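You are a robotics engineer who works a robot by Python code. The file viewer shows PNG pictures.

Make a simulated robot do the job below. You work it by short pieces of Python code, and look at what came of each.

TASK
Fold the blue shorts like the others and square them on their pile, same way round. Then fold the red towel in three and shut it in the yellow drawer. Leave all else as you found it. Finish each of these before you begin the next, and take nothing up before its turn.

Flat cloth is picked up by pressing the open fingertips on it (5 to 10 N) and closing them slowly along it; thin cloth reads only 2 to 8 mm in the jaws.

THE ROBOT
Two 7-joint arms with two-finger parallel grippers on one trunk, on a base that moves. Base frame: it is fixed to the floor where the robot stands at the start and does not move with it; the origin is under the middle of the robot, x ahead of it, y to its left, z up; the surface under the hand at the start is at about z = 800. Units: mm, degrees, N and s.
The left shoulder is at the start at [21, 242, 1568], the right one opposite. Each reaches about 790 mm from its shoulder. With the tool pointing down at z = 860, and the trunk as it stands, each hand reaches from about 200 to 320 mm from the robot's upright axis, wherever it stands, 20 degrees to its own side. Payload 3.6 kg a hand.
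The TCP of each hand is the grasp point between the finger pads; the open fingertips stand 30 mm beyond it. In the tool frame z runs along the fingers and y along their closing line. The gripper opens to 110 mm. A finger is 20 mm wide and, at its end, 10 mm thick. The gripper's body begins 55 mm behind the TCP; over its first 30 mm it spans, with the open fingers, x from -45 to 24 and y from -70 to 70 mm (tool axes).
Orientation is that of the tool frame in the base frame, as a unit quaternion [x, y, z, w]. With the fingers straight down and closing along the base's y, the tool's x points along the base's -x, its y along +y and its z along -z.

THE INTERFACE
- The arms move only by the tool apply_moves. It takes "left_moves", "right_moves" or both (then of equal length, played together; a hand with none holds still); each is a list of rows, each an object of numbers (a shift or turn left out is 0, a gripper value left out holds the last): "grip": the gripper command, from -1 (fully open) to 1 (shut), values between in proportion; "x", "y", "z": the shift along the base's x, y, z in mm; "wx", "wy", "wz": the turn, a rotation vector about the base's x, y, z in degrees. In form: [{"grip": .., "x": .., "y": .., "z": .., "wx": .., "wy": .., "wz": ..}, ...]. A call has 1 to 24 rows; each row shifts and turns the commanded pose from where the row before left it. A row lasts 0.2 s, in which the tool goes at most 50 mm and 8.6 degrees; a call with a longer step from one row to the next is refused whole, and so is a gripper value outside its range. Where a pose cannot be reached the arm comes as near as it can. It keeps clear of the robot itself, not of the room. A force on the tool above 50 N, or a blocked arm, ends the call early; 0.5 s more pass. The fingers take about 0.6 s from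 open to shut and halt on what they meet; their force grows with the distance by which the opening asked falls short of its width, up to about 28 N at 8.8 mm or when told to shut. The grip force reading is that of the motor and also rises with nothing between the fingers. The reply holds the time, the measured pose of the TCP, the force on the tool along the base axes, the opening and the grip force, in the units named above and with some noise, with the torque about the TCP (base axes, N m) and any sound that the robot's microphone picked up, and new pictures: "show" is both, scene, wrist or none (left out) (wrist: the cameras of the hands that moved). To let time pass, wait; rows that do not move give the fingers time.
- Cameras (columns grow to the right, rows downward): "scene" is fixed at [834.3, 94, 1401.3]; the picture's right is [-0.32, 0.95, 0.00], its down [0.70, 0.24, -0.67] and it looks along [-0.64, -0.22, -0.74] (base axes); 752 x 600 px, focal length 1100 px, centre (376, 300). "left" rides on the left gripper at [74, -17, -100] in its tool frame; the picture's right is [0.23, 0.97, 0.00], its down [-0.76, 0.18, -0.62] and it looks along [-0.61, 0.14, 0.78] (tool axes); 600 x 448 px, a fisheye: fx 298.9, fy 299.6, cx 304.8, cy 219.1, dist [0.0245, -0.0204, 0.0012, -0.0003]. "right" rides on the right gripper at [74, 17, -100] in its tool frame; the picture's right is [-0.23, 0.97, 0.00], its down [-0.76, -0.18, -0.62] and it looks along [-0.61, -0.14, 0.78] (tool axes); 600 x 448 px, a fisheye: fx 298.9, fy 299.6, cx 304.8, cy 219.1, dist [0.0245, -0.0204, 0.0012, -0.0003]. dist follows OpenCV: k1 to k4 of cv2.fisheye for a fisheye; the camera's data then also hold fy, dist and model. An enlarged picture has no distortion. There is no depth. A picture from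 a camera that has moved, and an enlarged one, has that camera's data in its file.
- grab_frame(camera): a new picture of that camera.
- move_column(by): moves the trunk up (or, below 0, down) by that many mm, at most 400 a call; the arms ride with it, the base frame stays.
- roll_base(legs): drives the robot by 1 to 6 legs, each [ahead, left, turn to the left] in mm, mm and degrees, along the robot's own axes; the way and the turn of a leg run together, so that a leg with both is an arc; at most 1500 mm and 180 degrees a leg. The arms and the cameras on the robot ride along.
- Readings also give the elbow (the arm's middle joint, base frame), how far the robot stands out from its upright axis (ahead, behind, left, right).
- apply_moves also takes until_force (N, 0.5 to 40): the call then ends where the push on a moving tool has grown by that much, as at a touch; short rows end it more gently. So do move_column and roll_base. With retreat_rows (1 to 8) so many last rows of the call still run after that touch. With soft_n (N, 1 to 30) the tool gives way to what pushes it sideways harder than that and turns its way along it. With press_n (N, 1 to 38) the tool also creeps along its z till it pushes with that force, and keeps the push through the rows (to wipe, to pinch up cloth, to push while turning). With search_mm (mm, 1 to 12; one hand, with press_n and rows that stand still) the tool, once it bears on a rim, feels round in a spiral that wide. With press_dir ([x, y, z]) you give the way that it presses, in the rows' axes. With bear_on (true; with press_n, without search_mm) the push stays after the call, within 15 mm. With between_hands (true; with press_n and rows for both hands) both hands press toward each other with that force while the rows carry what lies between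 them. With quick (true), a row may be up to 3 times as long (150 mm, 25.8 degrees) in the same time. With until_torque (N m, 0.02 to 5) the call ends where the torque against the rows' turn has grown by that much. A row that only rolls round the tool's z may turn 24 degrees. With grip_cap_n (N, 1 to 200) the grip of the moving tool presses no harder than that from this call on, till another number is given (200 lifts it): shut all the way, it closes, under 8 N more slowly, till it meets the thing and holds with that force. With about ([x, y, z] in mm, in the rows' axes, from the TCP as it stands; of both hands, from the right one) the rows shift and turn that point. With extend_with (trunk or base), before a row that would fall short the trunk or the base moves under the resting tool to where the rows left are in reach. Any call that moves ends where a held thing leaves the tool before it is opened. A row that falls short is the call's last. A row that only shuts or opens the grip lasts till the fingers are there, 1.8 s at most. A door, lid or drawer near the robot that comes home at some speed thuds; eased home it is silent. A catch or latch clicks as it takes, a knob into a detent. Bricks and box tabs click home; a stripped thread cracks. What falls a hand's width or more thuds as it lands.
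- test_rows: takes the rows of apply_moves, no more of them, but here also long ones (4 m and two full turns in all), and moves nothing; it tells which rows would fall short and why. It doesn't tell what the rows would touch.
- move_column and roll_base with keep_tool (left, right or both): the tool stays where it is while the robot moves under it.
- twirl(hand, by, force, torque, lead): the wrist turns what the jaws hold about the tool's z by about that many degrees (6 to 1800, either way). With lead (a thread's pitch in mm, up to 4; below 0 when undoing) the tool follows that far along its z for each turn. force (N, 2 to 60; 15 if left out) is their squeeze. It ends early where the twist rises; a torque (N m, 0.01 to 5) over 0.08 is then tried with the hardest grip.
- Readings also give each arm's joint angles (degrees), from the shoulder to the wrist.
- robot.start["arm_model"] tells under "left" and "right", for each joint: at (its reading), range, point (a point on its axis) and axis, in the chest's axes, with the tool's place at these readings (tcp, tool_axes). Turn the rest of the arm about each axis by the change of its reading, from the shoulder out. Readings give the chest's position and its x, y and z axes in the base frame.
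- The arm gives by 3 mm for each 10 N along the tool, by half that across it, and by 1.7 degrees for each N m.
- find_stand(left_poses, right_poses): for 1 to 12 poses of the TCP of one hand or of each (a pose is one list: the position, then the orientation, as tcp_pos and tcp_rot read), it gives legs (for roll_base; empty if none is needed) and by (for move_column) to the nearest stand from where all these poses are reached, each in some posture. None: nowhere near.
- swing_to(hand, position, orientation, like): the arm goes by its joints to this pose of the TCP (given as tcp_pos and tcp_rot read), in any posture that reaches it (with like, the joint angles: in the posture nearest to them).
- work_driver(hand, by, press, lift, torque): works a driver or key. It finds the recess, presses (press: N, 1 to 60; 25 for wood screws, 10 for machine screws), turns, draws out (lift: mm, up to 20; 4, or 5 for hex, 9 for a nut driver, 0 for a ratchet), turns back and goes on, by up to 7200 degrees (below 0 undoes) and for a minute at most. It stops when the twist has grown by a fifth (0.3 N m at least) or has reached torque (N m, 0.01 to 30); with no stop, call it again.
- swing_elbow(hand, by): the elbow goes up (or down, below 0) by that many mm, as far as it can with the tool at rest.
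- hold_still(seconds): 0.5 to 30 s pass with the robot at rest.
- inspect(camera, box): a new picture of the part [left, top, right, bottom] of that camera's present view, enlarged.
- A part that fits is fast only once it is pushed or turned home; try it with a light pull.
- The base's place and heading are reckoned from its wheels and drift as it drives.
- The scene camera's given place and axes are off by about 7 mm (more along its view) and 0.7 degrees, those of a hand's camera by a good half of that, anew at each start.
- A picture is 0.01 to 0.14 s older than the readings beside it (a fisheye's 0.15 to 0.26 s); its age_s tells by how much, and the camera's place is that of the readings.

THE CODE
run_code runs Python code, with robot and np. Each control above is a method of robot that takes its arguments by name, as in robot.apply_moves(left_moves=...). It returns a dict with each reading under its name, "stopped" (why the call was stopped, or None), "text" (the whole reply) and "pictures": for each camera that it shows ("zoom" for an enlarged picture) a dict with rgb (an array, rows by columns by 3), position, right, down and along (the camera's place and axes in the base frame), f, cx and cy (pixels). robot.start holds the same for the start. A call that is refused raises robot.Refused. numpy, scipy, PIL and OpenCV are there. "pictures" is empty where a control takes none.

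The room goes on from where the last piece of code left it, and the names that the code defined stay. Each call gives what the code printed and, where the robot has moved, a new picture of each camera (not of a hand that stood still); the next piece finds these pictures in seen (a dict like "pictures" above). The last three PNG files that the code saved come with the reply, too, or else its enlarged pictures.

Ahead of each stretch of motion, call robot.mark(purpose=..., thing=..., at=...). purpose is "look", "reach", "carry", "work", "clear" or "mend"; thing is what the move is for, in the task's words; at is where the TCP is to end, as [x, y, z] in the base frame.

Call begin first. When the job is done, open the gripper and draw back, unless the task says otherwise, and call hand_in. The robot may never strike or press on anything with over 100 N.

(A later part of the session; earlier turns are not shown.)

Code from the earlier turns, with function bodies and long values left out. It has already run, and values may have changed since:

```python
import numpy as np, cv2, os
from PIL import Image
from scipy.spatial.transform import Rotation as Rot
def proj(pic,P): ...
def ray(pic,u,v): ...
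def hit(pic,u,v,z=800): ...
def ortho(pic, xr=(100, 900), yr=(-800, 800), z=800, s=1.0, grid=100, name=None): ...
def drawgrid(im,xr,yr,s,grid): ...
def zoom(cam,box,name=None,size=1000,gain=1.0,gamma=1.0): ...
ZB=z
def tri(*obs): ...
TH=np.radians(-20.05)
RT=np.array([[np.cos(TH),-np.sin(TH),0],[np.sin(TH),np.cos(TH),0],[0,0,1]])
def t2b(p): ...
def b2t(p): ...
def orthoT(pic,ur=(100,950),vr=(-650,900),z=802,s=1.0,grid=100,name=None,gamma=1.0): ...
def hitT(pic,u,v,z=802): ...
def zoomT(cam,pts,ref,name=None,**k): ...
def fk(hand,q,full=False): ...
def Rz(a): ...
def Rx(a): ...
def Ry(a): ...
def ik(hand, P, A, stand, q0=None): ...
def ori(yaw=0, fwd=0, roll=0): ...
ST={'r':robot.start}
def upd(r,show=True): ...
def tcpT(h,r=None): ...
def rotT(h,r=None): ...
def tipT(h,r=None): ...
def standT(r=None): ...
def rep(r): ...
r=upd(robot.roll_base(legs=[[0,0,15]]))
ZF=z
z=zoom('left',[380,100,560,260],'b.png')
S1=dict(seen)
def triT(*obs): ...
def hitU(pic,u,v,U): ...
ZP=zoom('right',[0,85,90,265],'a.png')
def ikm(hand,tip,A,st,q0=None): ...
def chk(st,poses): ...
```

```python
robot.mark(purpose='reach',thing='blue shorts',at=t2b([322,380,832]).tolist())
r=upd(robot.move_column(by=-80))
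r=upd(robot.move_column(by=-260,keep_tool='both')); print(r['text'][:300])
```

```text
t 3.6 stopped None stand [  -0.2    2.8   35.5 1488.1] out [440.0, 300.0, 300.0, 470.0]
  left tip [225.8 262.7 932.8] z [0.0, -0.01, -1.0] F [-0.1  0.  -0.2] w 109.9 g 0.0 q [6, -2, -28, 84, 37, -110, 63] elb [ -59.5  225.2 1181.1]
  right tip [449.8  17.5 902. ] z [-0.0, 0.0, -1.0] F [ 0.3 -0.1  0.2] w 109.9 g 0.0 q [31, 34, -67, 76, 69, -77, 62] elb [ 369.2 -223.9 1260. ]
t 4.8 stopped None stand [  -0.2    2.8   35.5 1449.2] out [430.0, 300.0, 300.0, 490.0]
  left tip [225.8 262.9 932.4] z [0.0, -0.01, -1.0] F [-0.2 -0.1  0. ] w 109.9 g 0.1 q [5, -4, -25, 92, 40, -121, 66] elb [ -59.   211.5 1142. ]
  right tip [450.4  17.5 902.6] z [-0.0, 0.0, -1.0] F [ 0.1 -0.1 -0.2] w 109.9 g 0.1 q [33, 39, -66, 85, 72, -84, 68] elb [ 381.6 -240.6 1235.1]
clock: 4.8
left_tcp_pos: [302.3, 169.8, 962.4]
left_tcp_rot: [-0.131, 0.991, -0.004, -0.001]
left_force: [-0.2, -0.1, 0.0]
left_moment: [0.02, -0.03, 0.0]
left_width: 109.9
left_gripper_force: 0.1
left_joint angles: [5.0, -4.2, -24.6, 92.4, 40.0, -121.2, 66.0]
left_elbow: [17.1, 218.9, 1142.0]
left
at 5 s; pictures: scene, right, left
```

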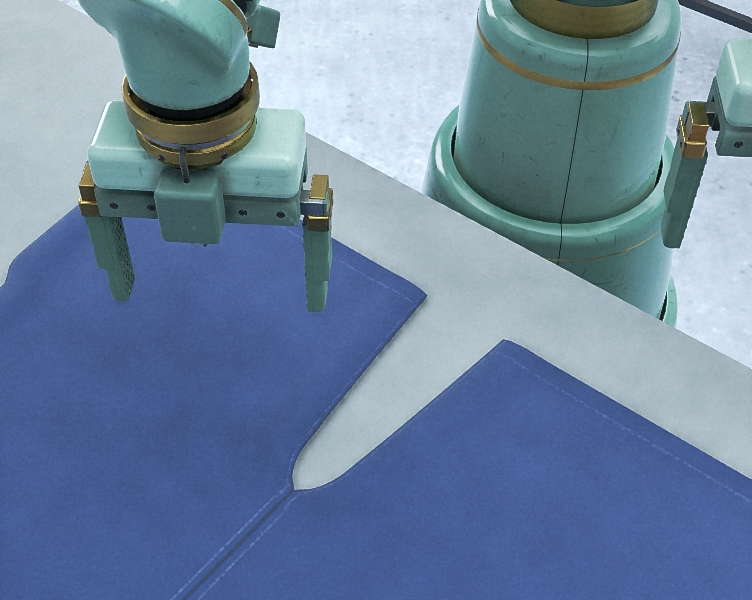

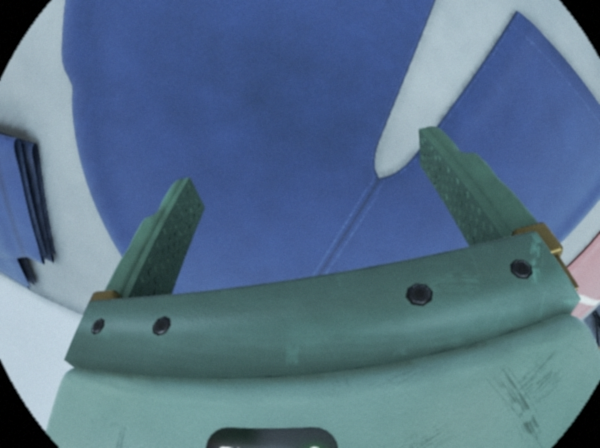

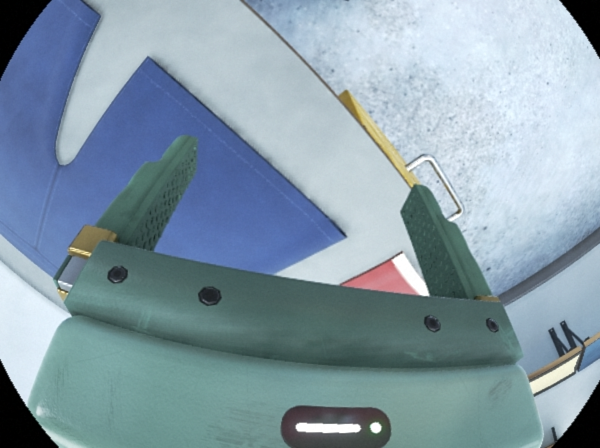

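```python
print(r['text'])
```

```text
clock: 4.8
left_tcp_pos: [302.3, 169.8, 962.4]
left_tcp_rot: [-0.131, 0.991, -0.004, -0.001]
left_force: [-0.2, -0.1, 0.0]
left_moment: [0.02, -0.03, 0.0]
left_width: 109.9
left_gripper_force: 0.1
left_joint angles: [5.0, -4.2, -24.6, 92.4, 40.0, -121.2, 66.0]
left_elbow: [17.1, 218.9, 1142.0]
left hand out of reach, approached as far as the arm can: row 1
right_tcp_pos: [429.2, -138.0, 932.6]
right_tcp_rot: [-0.138, 0.99, 0.001, -0.001]
right_force: [0.1, -0.1, -0.2]
right_moment: [0.01, 0.01, 0.0]
right_width: 109.9
right_gripper_force: 0.1
right_joint angles: [32.7, 38.9, -66.1, 85.4, 72.2, -84.2, 68.0]
right_elbow: [276.0, -356.9, 1235.1]
trunk travel left (down, up): [-562.0, 201.0]
robot x, y, heading: [0.8, 2.7, 15.4]
stands out: [430.0, 300.0, 300.0, 490.0]
chest position: [4.9, 1.0, 1449.2]
chest axes: [[0.9647, 0.2632, -0.0128], [-0.2632, 0.9647, 0.0001], [0.0124, 0.0032, 0.9999]]
at 5 s; pictures: none, as the robot has not moved
```

```python
def rowsTo(hand,way,r=None,step=40,astep=7.5,start=None):
    """way: list of (tip(table frame), A(table frame), grip or None, n or None) -> rows"""
    r=r or ST['r']
    P0,A0=start if start is not None else (tipT(hand,r),rotT(hand,r))
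    rows=[]
    for w in way:
        P1=np.array(w[0],float); A1=A0 if w[1] is None else w[1]; g=w[2] if len(w)>2 else None; n=w[3] if len(w)>3 else None
        rv=Rot.from_matrix(A1@A0.T).as_rotvec()
        if n is None:
            n=max(1,int(np.ceil(np.linalg.norm((P1-30*A1[:,2])-(P0-30*A0[:,2]))/step)),int(np.ceil(np.degrees(np.linalg.norm(rv))/astep)))
        prev=P0-30*A0[:,2]
        for i in range(1,n+1):
            A=Rot.from_rotvec(rv*i/n).as_matrix()@A0; c=P0+(P1-P0)*i/n-30*A[:,2]
            d=t2b(c-prev); prev=c; wv=t2b(np.degrees(rv/n))
            row=dict(x=float(d[0]),y=float(d[1]),z=float(d[2]),wx=float(wv[0]),wy=float(wv[1]),wz=float(wv[2]))
            if g is not None: row['grip']=float(g)
            rows.append(row)
        P0,A0=P1,A1
    return rows
def G(w): return 1-2*w/110.
t=robot.test_rows(left_moves=[dict(z=20)]*11); print(t['text'])
t=robot.test_rows(right_moves=[dict(z=20)]*11); print(t['text'])
# left pre-grasp relative to the chest at stand 1, with the trunk 225 lower
rows=rowsTo('left',[((322-45,380-170,803+225),ori(0,15))]); t=robot.test_rows(left_moves=rows); print(len(rows),t['text'])
rows=rowsTo('left',[((322-45,380-170,803+225),ori(0,15)),((322-45,260-170,930+225),ori(0,15))]); t=robot.test_rows(left_moves=rows); print(len(rows),t['text'])
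rows=rowsTo('right',[((755-45,258-170,803+225),ori(0,30))]); t=robot.test_rows(right_moves=rows); print(len(rows),t['text'])
```

```text
every row is in reach
every row is in reach
6 every row is in reach
11 left hand would fall short: row 11 (row 11: the arm would meet the robot's body; short by 16.0 mm and 0.0 degrees; the last pose is in reach with the trunk moved by 50.0 mm; with extend_with the robot looks for a place from which the rows are in reach)
8 every row is in reach
at 5 s; pictures: scene
```

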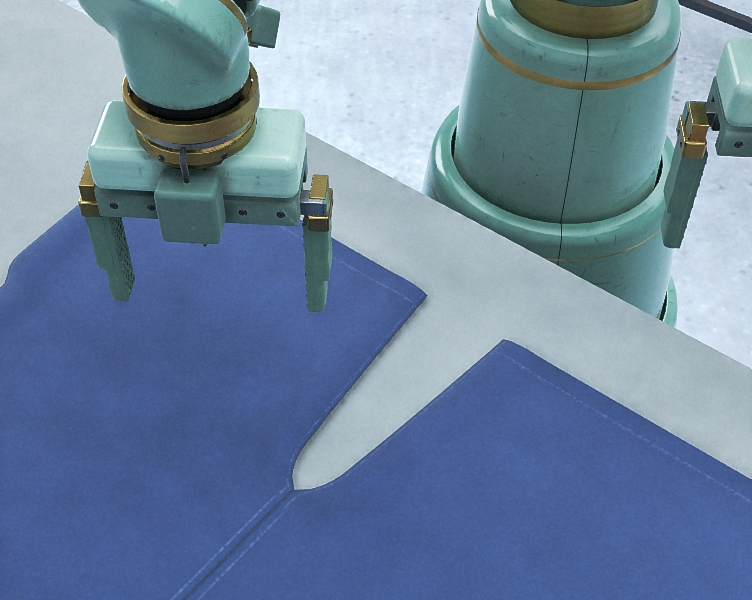

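```python
def virt(st,P,A):
    """pose that has, to the robot as it stands, the relation that (P,A) would have at stand st"""
    c=standT(); Rr=Rz(c[2]-st[2])
    return Rr@(np.array(P,float)-[st[0],st[1],st[3]])+[c[0],c[1],c[3]], Rr@A
def vtest(hand,seq,verbose=True):
    """seq: list of (stand,P,A); one long row each"""
    way=[(*virt(st,P,A),None,1) for st,P,A in seq]
    rows=rowsTo(hand,way)
    t=robot.test_rows(**{hand+'_moves':rows})['text']
    return t.replace('; with extend_with the robot looks for a place from which the rows are in reach','')
for psi,zs,u0 in [(35,1220,45),(35,1260,45),(30,1240,45),(40,1260,30),(45,1260,20)]:
    for v1 in (130,170):
        st=(u0,v1,psi,zs)
        print(st,'L',vtest('left',[(st,(322,380,803),ori(0,15)),(st,(322,300,890),ori(0,10)),(st,(322,260,910),ori(0,5))])[:170])
        print('     R',vtest('right',[(st,(755,258,860),ori(0,32)),(st,(755,258,803),ori(0,32))])[:170])
```

```text
(45, 130, 35, 1220) L every row is in reach
     R every row is in reach
(45, 170, 35, 1220) L every row is in reach
     R every row is in reach
(45, 130, 35, 1260) L every row is in reach
     R every row is in reach
(45, 170, 35, 1260) L every row is in reach
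     R every row is in reach
(45, 130, 30, 1240) L every row is in reach
     R right hand would fall short: row 2 (row 2: the arm is stretched; short by 20.0 mm and 0.0 degrees; the last pose is in reach with the trunk moved by -150.0 mm)
(45, 170, 30, 1240) L every row is in reach
     R every row is in reach
(30, 130, 40, 1260) L every row is in reach
     R every row is in reach
(30, 170, 40, 1260) L every row is in reach
     R every row is in reach
(20, 130, 45, 1260) L every row is in reach
     R every row is in reach
(20, 170, 45, 1260) L every row is in reach
     R every row is in reach
at 5 s; pictures: scene
```

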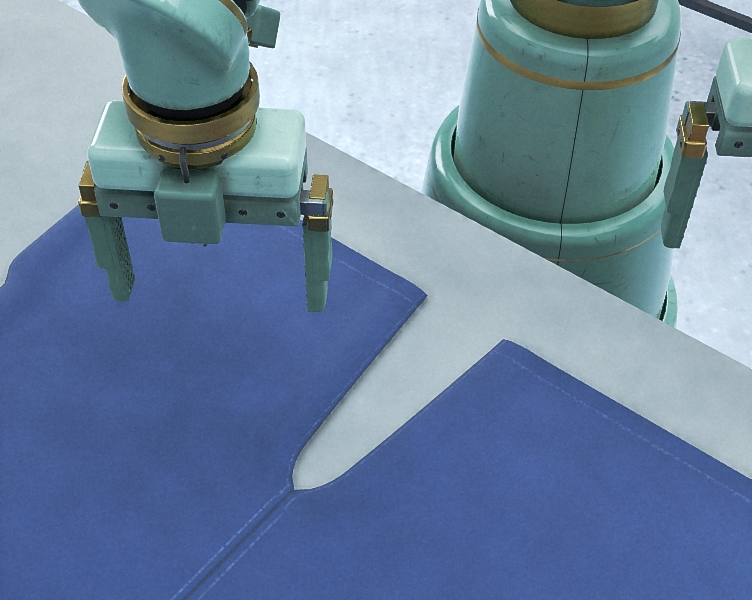

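```python
for psi,zs,u0 in [(35.5,1250,40),(40,1250,35)]:
    s1=(u0,160,psi,zs)
    for v2 in (-100,-150,-220,-260):
        st=(u0,v2,psi,zs)
        pre=[(s1,(322,380,803),ori(0,15)),(s1,(322,280,900),ori(0,10))]
        print(st,'L56',vtest('left',pre+[(st,(322,-56,900),ori(0,5))])[:130])
        print('     L178',vtest('left',pre+[(st,(322,-56,900),ori(0,5)),(st,(322,-178,822),ori(0,5,10))])[:130])
        print('     R',vtest('right',[(s1,(755,258,803),ori(0,30)),(st,(755,-56,822),ori(0,30,35)),(st,(755,-110,850),ori(0,30,35))])[:170])
```

```text
(40, -100, 35.5, 1250) L56 every row is in reach
     L178 left hand would fall short: row 4 (row 4: joint 2 at its end (1 is at the shoulder); short by 62.0 mm and 4.0 degrees; no clear po
     R every row is in reach
(40, -150, 35.5, 1250) L56 every row is in reach
     L178 left hand would fall short: row 4 (row 4: the arm would meet the robot's body; short by 25.0 mm and 2.0 degrees; no clear posture 
     R every row is in reach
(40, -220, 35.5, 1250) L56 every row is in reach
     L178 every row is in reach
     R every row is in reach
(40, -260, 35.5, 1250) L56 every row is in reach
     L178 every row is in reach
     R every row is in reach
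(35, -100, 40, 1250) L56 every row is in reach
     L178 left hand would fall short: row 4 (row 4: the arm would meet the robot's body; short by 86.0 mm and 5.0 degrees; no clear posture 
     R every row is in reach
(35, -150, 40, 1250) L56 every row is in reach
     L178 left hand would fall short: row 4 (row 4: joint 2 at its end (1 is at the shoulder); short by 38.0 mm and 2.0 degrees; no clear po
     R every row is in reach
(35, -220, 40, 1250) L56 every row is in reach
     L178 every row is in reach
     R every row is in reach
(35, -260, 40, 1250) L56 every row is in reach
     L178 every row is in reach
     R every row is in reach
at 5 s; pictures: scene
```

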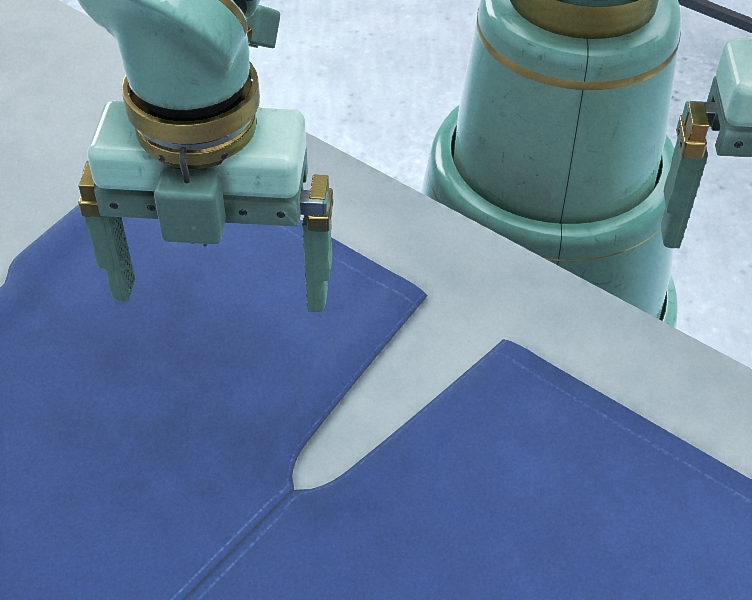

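```python
def pad(a,b):
    n=max(len(a),len(b)); return a+[{}]*(n-len(a)), b+[{}]*(n-len(b))
def go(left=None,right=None,test=True,show=True,**k):
    kw={}
    if left is not None and right is not None: left,right=pad(left,right)
    if left is not None: kw['left_moves']=left
    if right is not None: kw['right_moves']=right
    if test:
        t=robot.test_rows(**kw)['text']
        if 'every row is in reach' not in t: print('TEST:',t); return None
    r=upd(robot.apply_moves(**kw,**k),show); notes(r); return r
def notes(r):
    for l in r['text'].split('\n'):
        if not l.startswith(('clock','left_','right_','trunk travel','robot x','stands out','chest')): print('  >',l)
robot.mark(purpose='reach',thing='blue shorts',at=t2b([322,380,832]).tolist())
l=rowsTo('left',[((270,225,915),ori(0,15),G(46),7)]); rr=rowsTo('right',[((650,85,915),ori(0,30),G(46),7)])
r=go(l,rr)
r=upd(robot.move_column(by=1250-standT()[3],keep_tool='both')); notes(r)
```

```text
t 7.2 stopped None stand [  -0.2    2.8   35.5 1449.2] out [600.0, 300.0, 330.0, 390.0]
  left tip [269.7 224.9 914.6] z [0.26, -0.0, -0.97] F [-0.4 -0.1  0.5] w 45.5 g 0.0 q [9, 6, -44, 91, 36, -93, 36] elb [ -74.9  261.  1142.9]
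  right tip [649.5  85.7 913.9] z [0.5, -0.0, -0.87] F [ 0.  -0.2  0.1] w 46.5 g 0.0 q [44, 18, -60, 44, 37, -63, 90] elb [ 381.9 -116.1 1238. ]
  > left joints allow a turn about the tool's z of: [270.0, -40.0]
  > right joints allow a turn about the tool's z of: [140.0, -280.0]
t 9.5 stopped None stand [  -0.2    2.8   35.5 1322.4] out [600.0, 300.0, 300.0, 470.0]
  left tip [270.5 225.2 915.6] z [0.26, -0.0, -0.97] F [-0.2 -0.2  0.5] w 45.5 g 0.1 q [8, -2, -35, 115, 49, -131, 48] elb [ -52.9  226.6 1013.1]
  right tip [649.   85.2 914.6] z [0.5, -0.0, -0.87] F [-0.6 -0.3  0.2] w 46.5 g 0.0 q [46, 32, -54, 80, 51, -94, 102] elb [ 420.6 -178.6 1131.9]
  > left hand out of reach, approached as far as the arm can: row 1
at 10 s; pictures: scene, right, left
```

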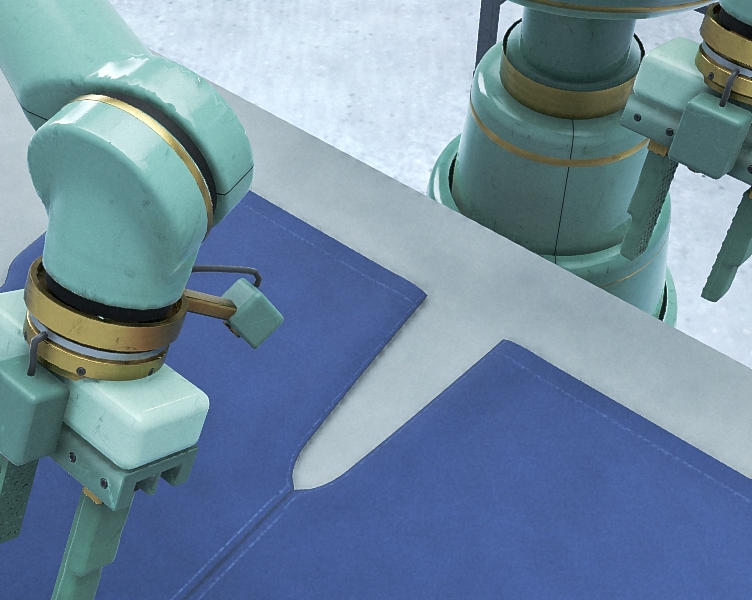

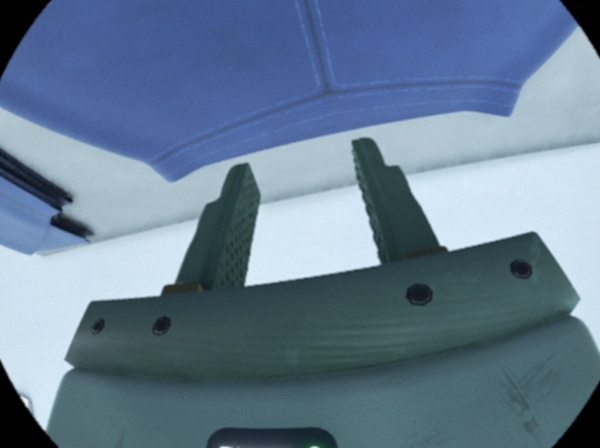

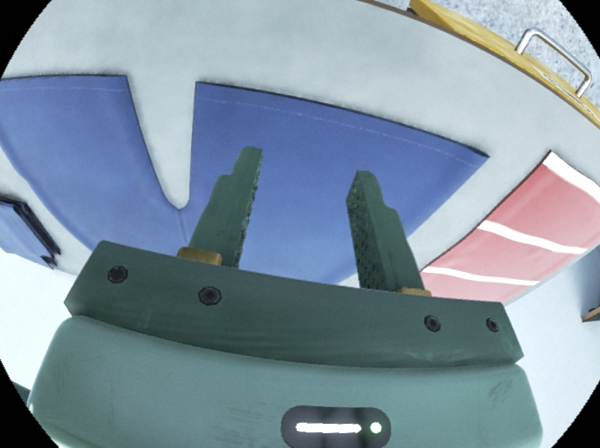

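```python
S2=dict(seen); sc=S2['scene']
def axisz(u,v):
    d=ray(sc,u,v); p=sc['position']; c=np.array(ST['r']['robot x, y, heading'][:2]); t=-(p[:2]-c)@d[:2]/(d[:2]@d[:2]); X=p+t*d; return X[2],np.hypot(*(X[:2]-c))
for uv in [(520,0),(700,8),(472,90),(655,110),(430,180),(672,215)]: print(uv,axisz(*uv))
print('leg behind',hitT(sc,485,60,0),hitT(sc,490,0,0))
ZWs=zoom('right',[130,0,560,200])
orthoT(ZWs,(560,920),(-200,400),z=803,s=2,grid=50,name='a.png')
ZH=zoom('left',[180,60,520,260])
orthoT(ZH,(180,560),(0,560),z=803,s=2,grid=50,name='b.png')
```

```text
(520, 0) (np.float64(874.4689242569864), np.float64(59.89655760094799))
(700, 8) (np.float64(890.8391409562295), np.float64(89.35281120935788))
(472, 90) (np.float64(778.3728865740734), np.float64(94.78984783062532))
(655, 110) (np.float64(780.2737713688456), np.float64(72.74833172612006))
(430, 180) (np.float64(669.2238002520356), np.float64(129.49407950138445))
(672, 215) (np.float64(665.6908168230188), np.float64(111.45339277405688))
leg behind [-927.3 -680.3    0. ] [-1124.1  -804.7     0. ]
at 10 s; pictures: a.png, b.png
```

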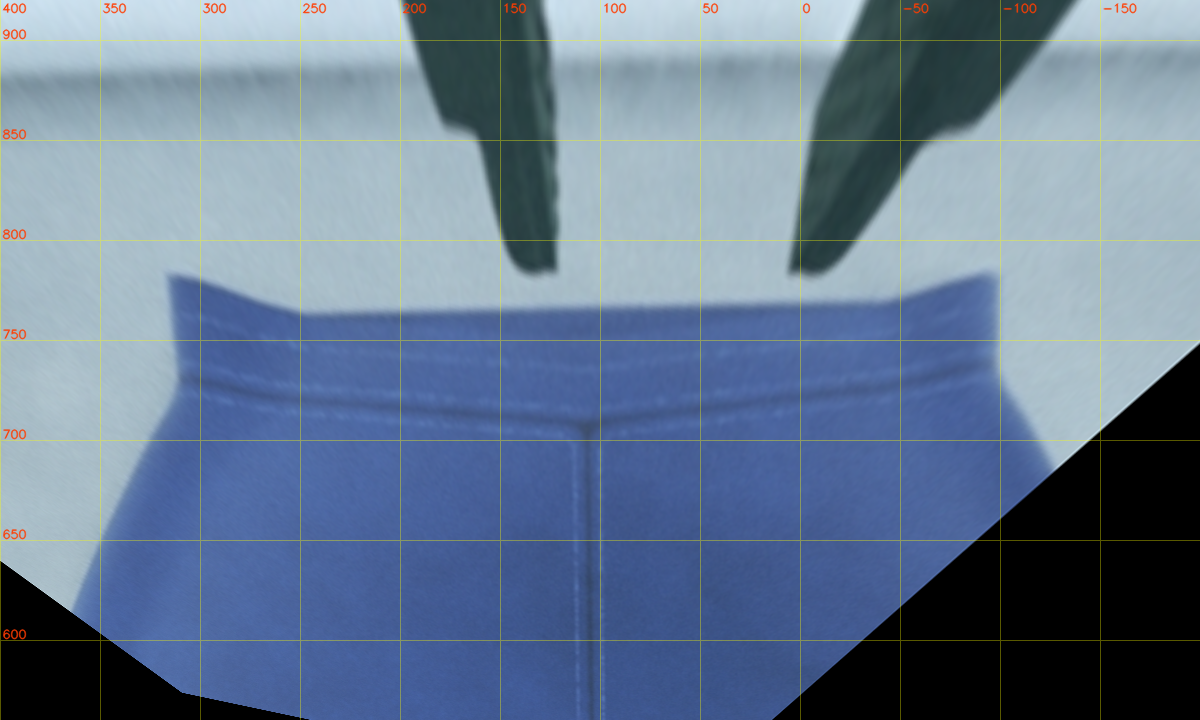

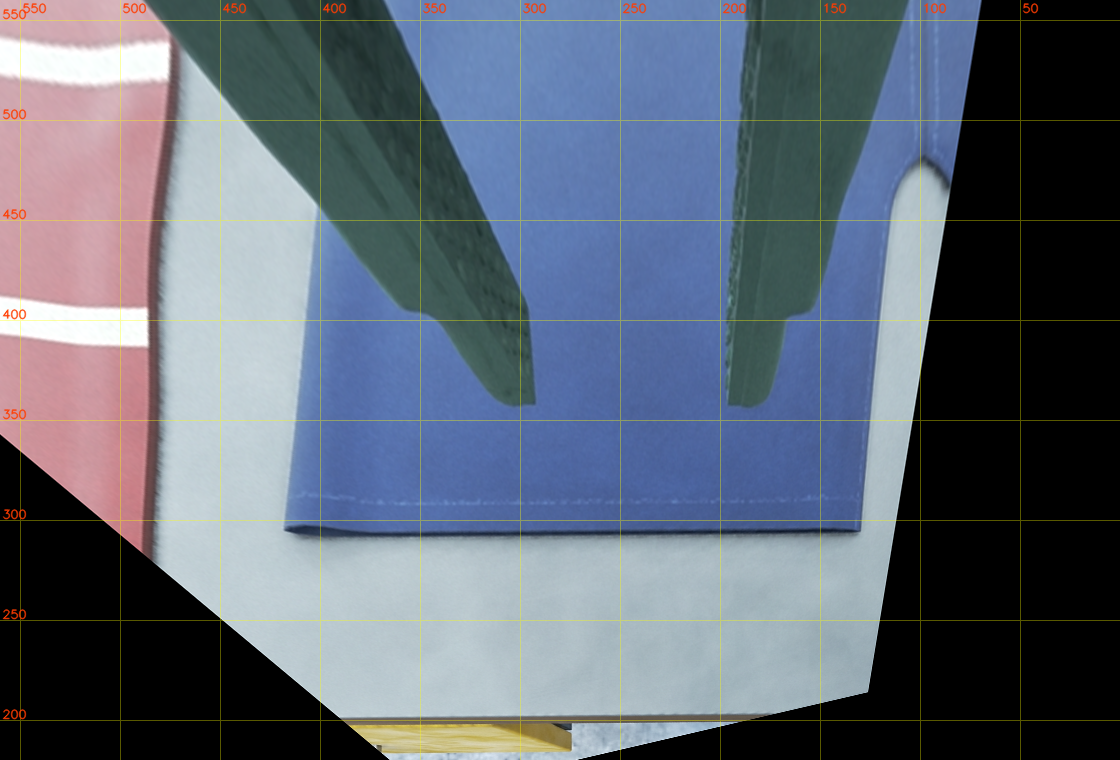

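```python
r=upd(robot.move_column(by=-55)); notes(r)
```

```text
t 10.8 stopped None stand [  -0.2    2.8   35.5 1267.6] out [600.0, 300.0, 300.0, 390.0]
  left tip [269.7 224.7 860.7] z [0.26, -0.0, -0.97] F [-0.3 -0.3  0.5] w 45.5 g 0.1 q [8, -2, -36, 116, 48, -132, 49] elb [-52.  226.9 955.8]
  right tip [648.5  85.4 859.6] z [0.5, 0.0, -0.87] F [-0.2 -0.3  0.1] w 46.5 g 0.0 q [32, 16, -21, 83, 32, -102, 84] elb [ 358.7 -137.6 1010. ]
at 11 s; pictures: scene, right, left
```

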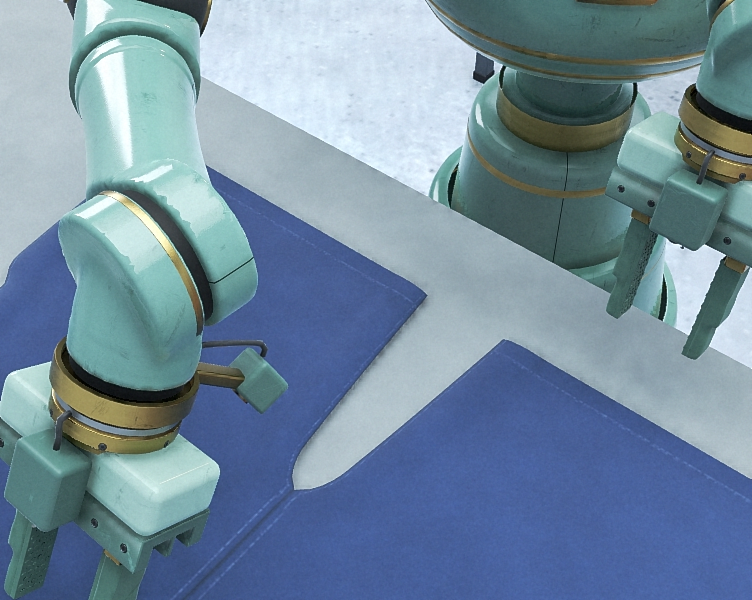

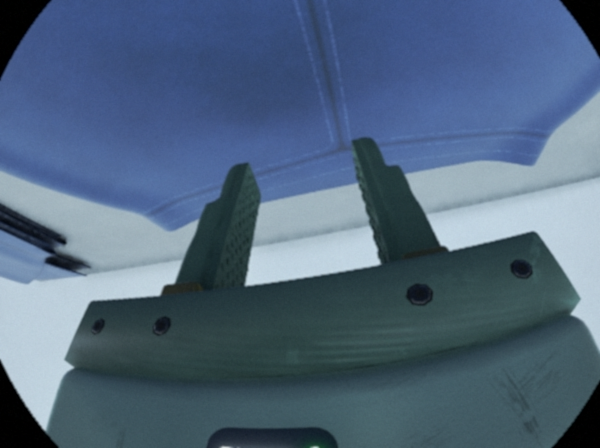

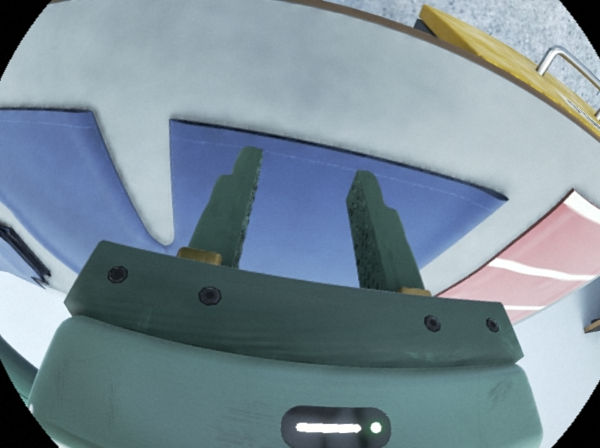

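```python
S3=dict(seen); ZD3=zoom('left',[400,0,600,150])
def drive(*goals,keep=None,**k):
    u,v,h,_=standT(); legs=[]
    for g in goals:
        dh=g[2]-h; d=Rz(-h)@np.array([g[0]-u,g[1]-v,0.])
        if abs(dh)>1e-3:   # the leg is an arc: solve for the body-frame way
            a=np.radians(dh); M=np.array([[np.sin(a),-(1-np.cos(a))],[1-np.cos(a),np.sin(a)]])/a
            d=np.linalg.solve(M,d[:2])
        legs.append([float(d[0]),float(d[1]),float(dh)]); u,v,h=g
    if keep: k['keep_tool']=keep
    r=upd(robot.roll_base(legs=legs,**k)); notes(r); return r
r=drive((40,160,35.5))
```

```text
t 12.8 stopped None stand [  39.8  157.1   35.1 1267.5] out [600.0, 280.0, 300.0, 390.0]
  left tip [310.  380.4 860. ] z [0.26, -0.0, -0.97] F [-0.2  0.2  0.4] w 45.5 g 0.1 q [8, -2, -36, 116, 48, -132, 49] elb [-12.1 383.1 955.9]
  right tip [688.6 240.5 859.2] z [0.5, 0.0, -0.87] F [ 0.  -0.1  0.1] w 46.5 g 0.1 q [32, 16, -21, 83, 32, -102, 84] elb [ 397.8   18.6 1010.2]
at 13 s; pictures: scene, right, left, 090_zoom.png
```

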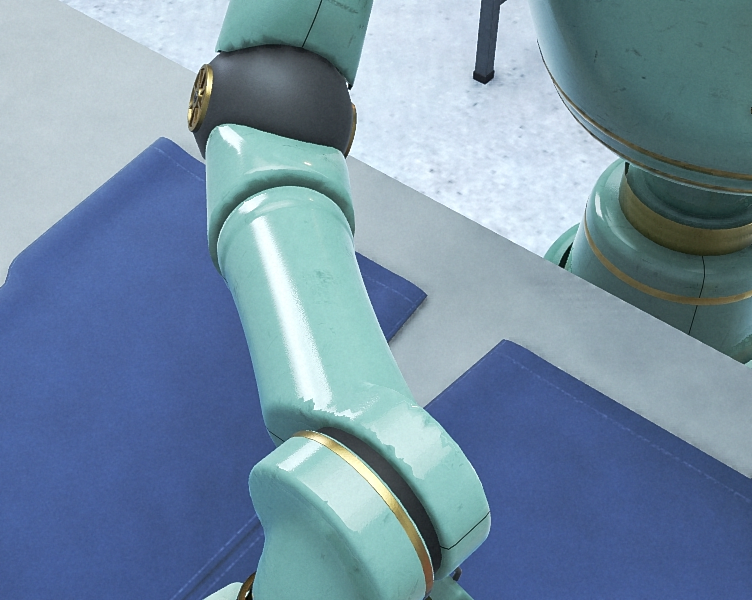

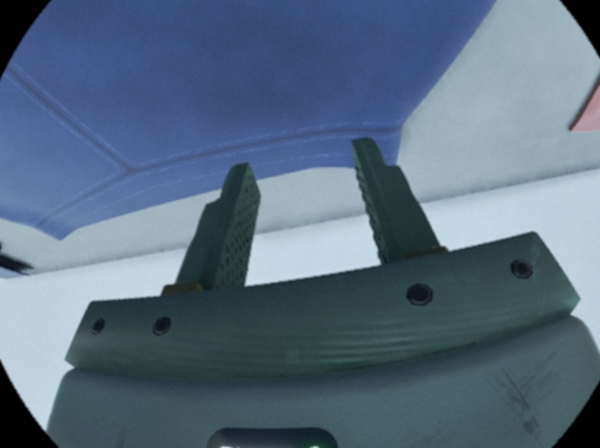

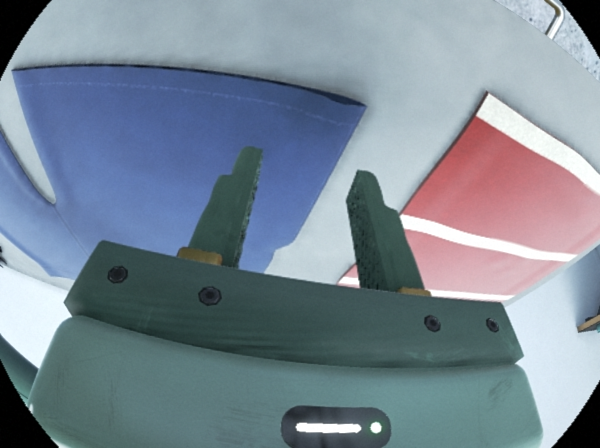

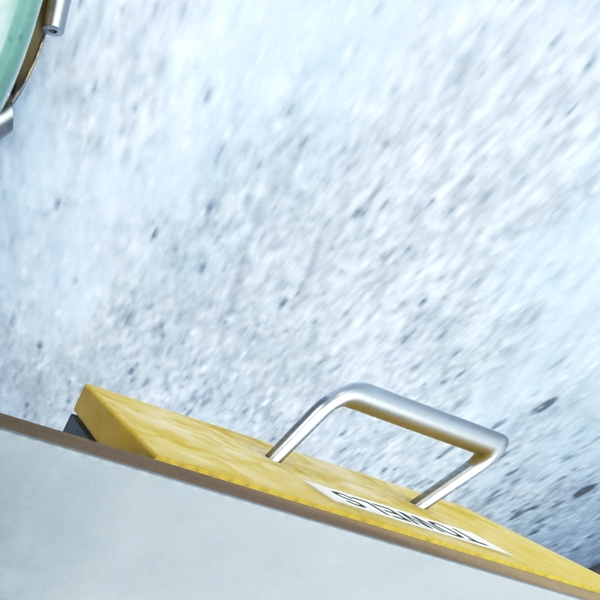

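```python
S4=dict(seen)
ZL=zoom('left',[200,60,420,280]); ZR=zoom('right',[200,60,460,230])
orthoT(ZL,(260,440),(280,460),z=804,s=5,grid=20,name='a.png')
orthoT(ZR,(660,840),(180,360),z=804,s=5,grid=20,name='b.png')
def fingerpts(h,r=None):
    r=r or ST['r']; A=Rot.from_quat(r[h+'_tcp_rot']).as_matrix(); P=np.array(r[h+'_tcp_pos']); w=r[h+'_width']/2
    return np.array([P+A@[x,s*w,30] for s in (-1,1) for x in (10,-10)])
ims=[]
for h,Z in (('left',ZL),('right',ZR)):
    im=Z['rgb'].copy(); im=cv2.resize(im,None,fx=1.4,fy=1.4)
    for p in proj(Z,fingerpts(h)): cv2.circle(im,(int(p[0]*1.4),int(p[1]*1.4)),3,(255,0,0),-1)
    ims.append(im)
H=max(i.shape[0] for i in ims)
Image.fromarray(np.hstack([np.pad(i,((0,H-i.shape[0]),(0,0),(0,0))) for i in ims])).save('c.png')
print('handle R',triT((ZB,327*.6,788*.6),(ZF,256*.6,779*.6),(ZD3,352,393)),'L',triT((ZB,403*.6,861*.6),(ZF,309*.6,855*.6),(ZD3,497,445)))
print('front low R',triT((ZF,151*.6,691*.6),(ZD3,88,384)))
```

```text
handle R (array([162.6, 451.9, 704.7]), [2.1, 1.5, 2.8]) L (array([160.4, 597.2, 683.2]), [1.9, 1.0, 2.8])
front low R (array([198.3, 321.6, 643.9]), [0.5, 0.5])
at 13 s; pictures: a.png, b.png, c.png
```

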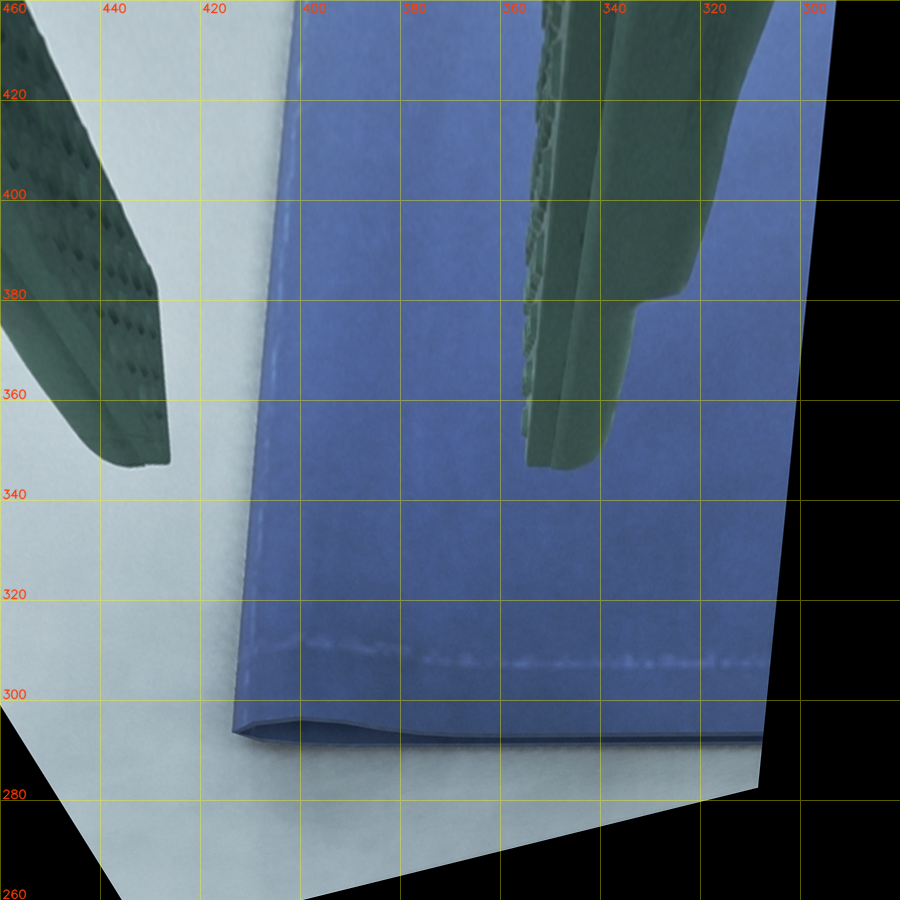

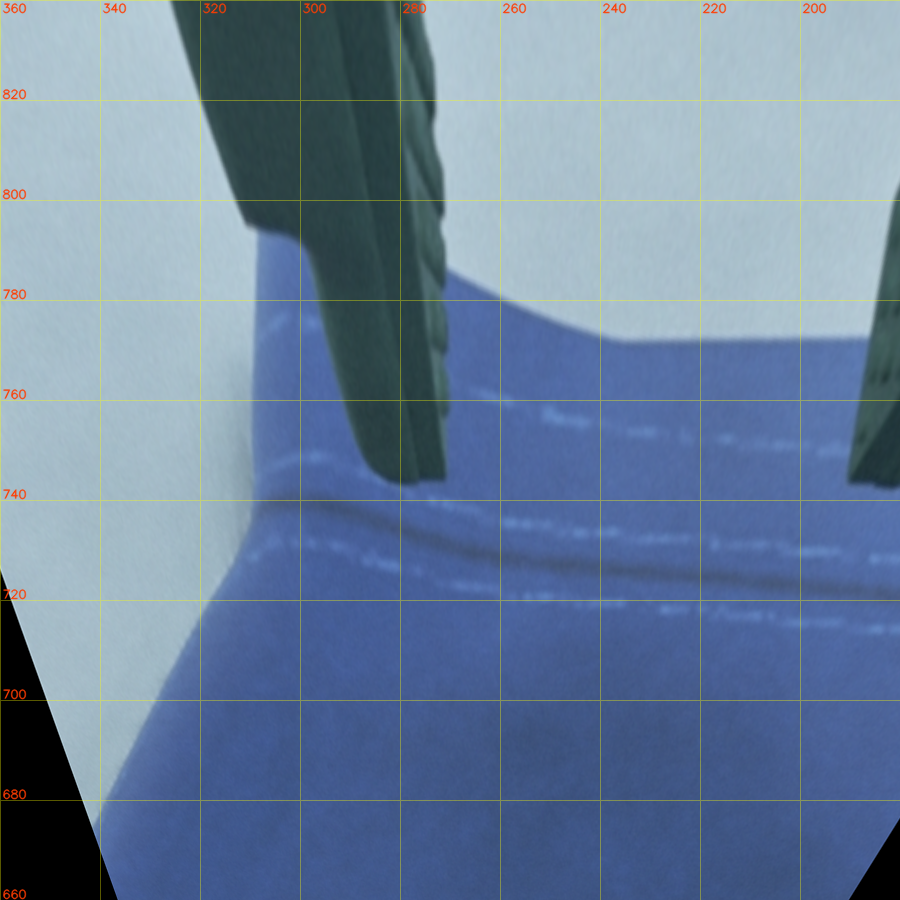

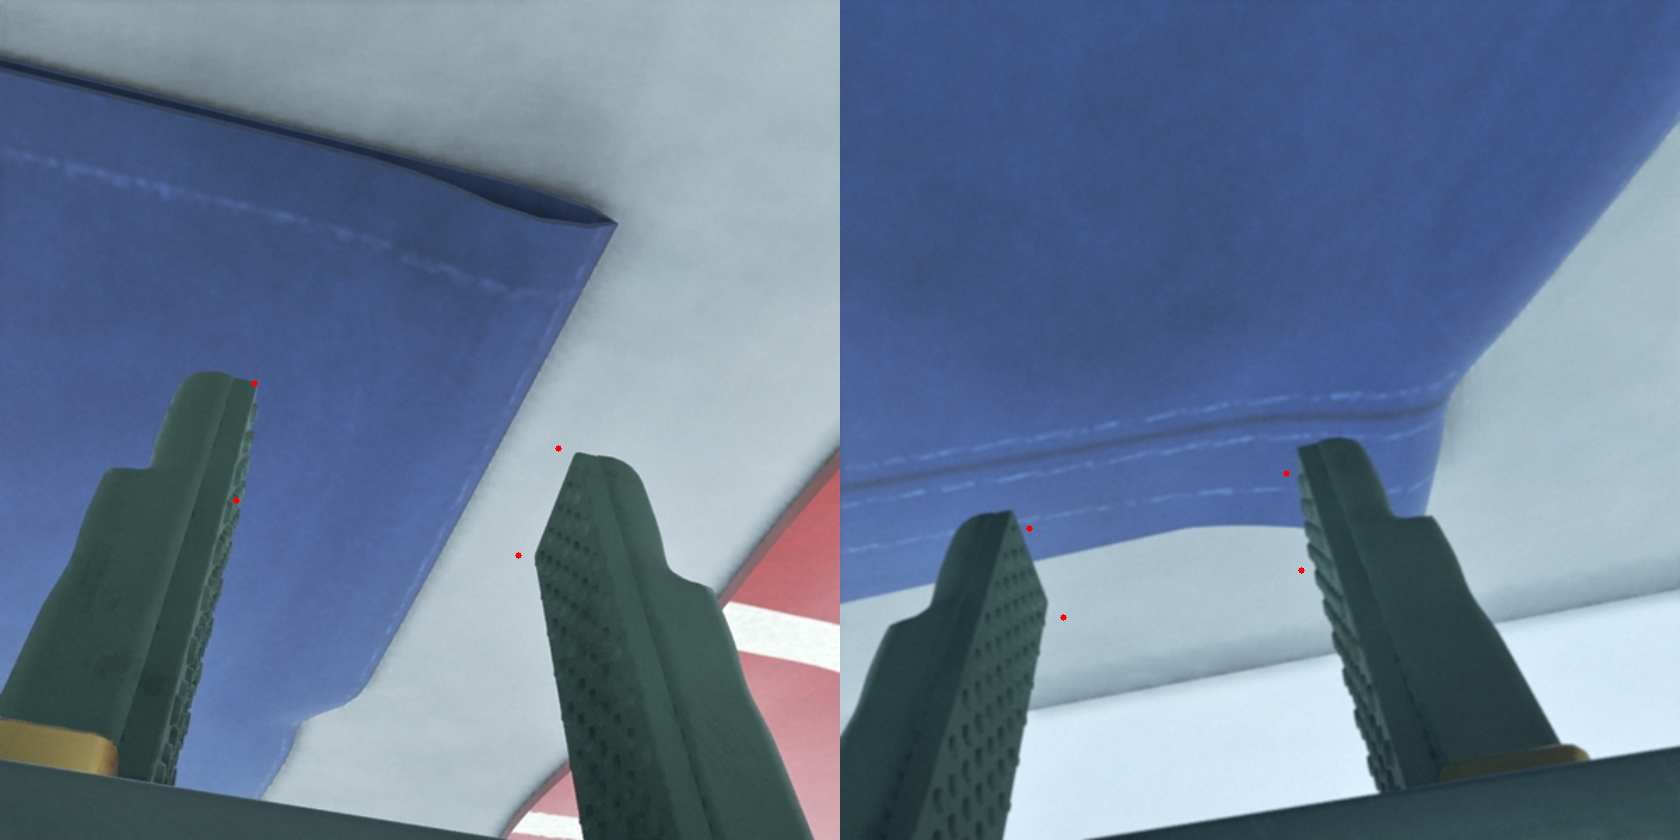

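```python
robot.mark(purpose='reach',thing='blue shorts',at=t2b([314,378,833]).tolist())
l=rowsTo('left',[((322,378,817),ori(0,12),None,4)]); rr=rowsTo('right',[((735,264,842),ori(0,28),None,2),((755,271,823),ori(0,27),None,2)])
print(robot.test_rows(right_moves=rr+[dict(z=-20)])['text'])
r=go(l,rr)
ZL=zoom('left',[200,60,420,280],'a.png',800); ZR=zoom('right',[200,60,460,260],'b.png',800)
```

```text
every row is in reach
t 14.4 stopped None stand [  39.7  156.8   35.1 1267.5] out [670.0, 280.0, 310.0, 360.0]
  left tip [321.9 378.8 816.4] z [0.21, -0.0, -0.98] F [-0.2  0.1  0.4] w 45.5 g 0.1 q [10, 0, -38, 106, 45, -122, 46] elb [ -3.4 396.9 958. ]
  right tip [755.  271.  822.6] z [0.45, -0.0, -0.89] F [-0.1 -0.2 -0.1] w 46.5 g 0.0 q [50, 12, -26, 46, 29, -80, 72] elb [ 443.5   79.9 1066.1]
  > left joints allow a turn about the tool's z of: [260.0, -10.0]
  > right joints allow a turn about the tool's z of: [140.0, -260.0]
at 14 s; pictures: scene, right, left, a.png, b.png
```

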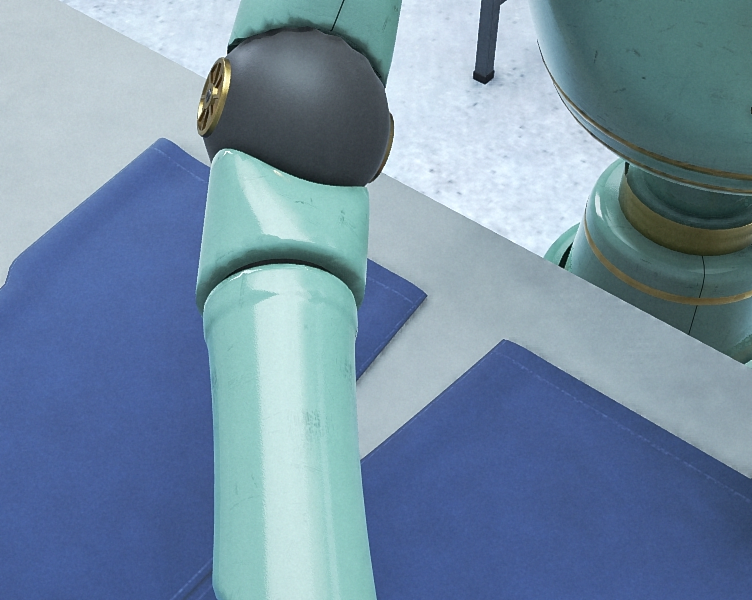

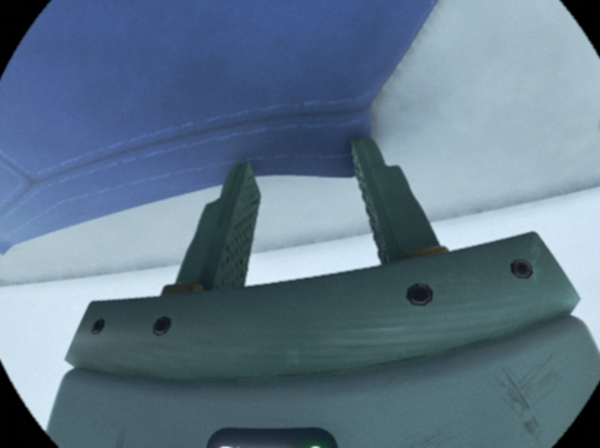

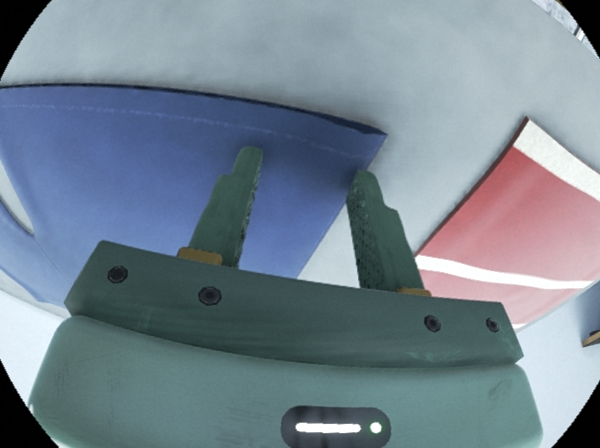

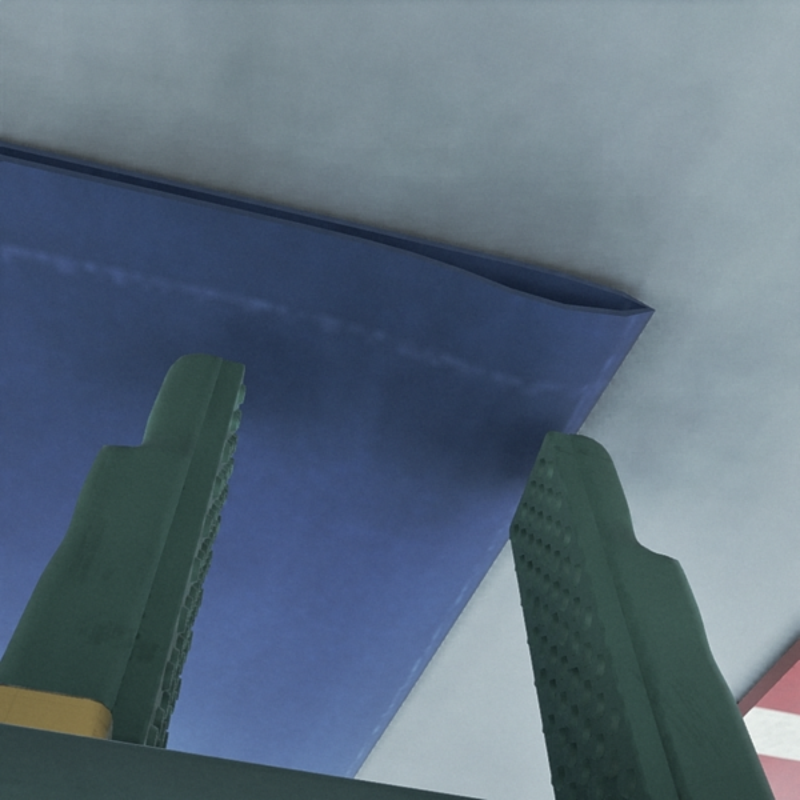

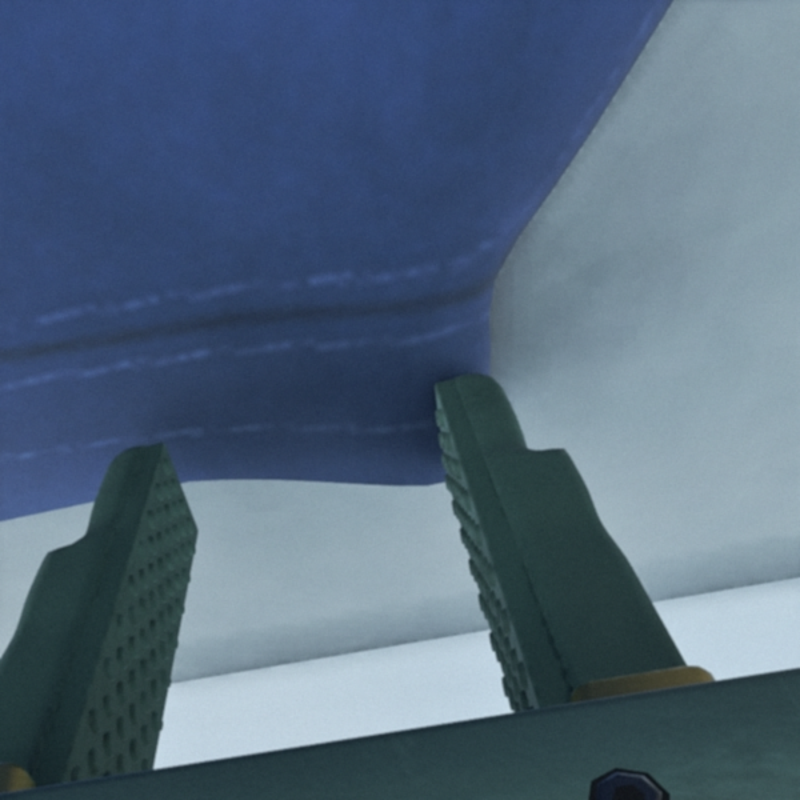

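```python
def row(du=0,dv=0,dz=0,g=None):
    d=t2b([du,dv,dz]); o=dict(x=float(d[0]),y=float(d[1]),z=float(d[2]))
    if g is not None: o['grip']=float(g)
    return o
l=[row(0,-3,-4)]+[row()]*6; rr=[row(0,-1,-6)]+[row()]*6
r=go(l,rr,press_n=7,press_dir=[0,0,-1])
ZL=zoom('left',[200,60,420,280],'a.png',800); ZR=zoom('right',[200,60,460,260],'b.png',800)
```

```text
t 16.0 stopped None stand [  39.7  156.8   35.1 1267.5] out [670.0, 280.0, 310.0, 360.0]
  left tip [321.4 375.3 805.1] z [0.21, -0.01, -0.98] F [-0.6  0.7  6.1] w 45.5 g 0.1 q [10, 0, -39, 104, 43, -119, 45] elb [ -5.2 399.5 958. ]
  right tip [755.4 269.8 812.8] z [0.46, -0.0, -0.89] F [-0.8 -1.4  9.3] w 46.5 g 0.1 q [50, 12, -27, 43, 28, -76, 71] elb [ 442.5   82.7 1067. ]
  > left joints allow a turn about the tool's z of: [280.0, -20.0]
  > right joints allow a turn about the tool's z of: [130.0, -260.0]
at 16 s; pictures: scene, right, left, a.png, b.png
```

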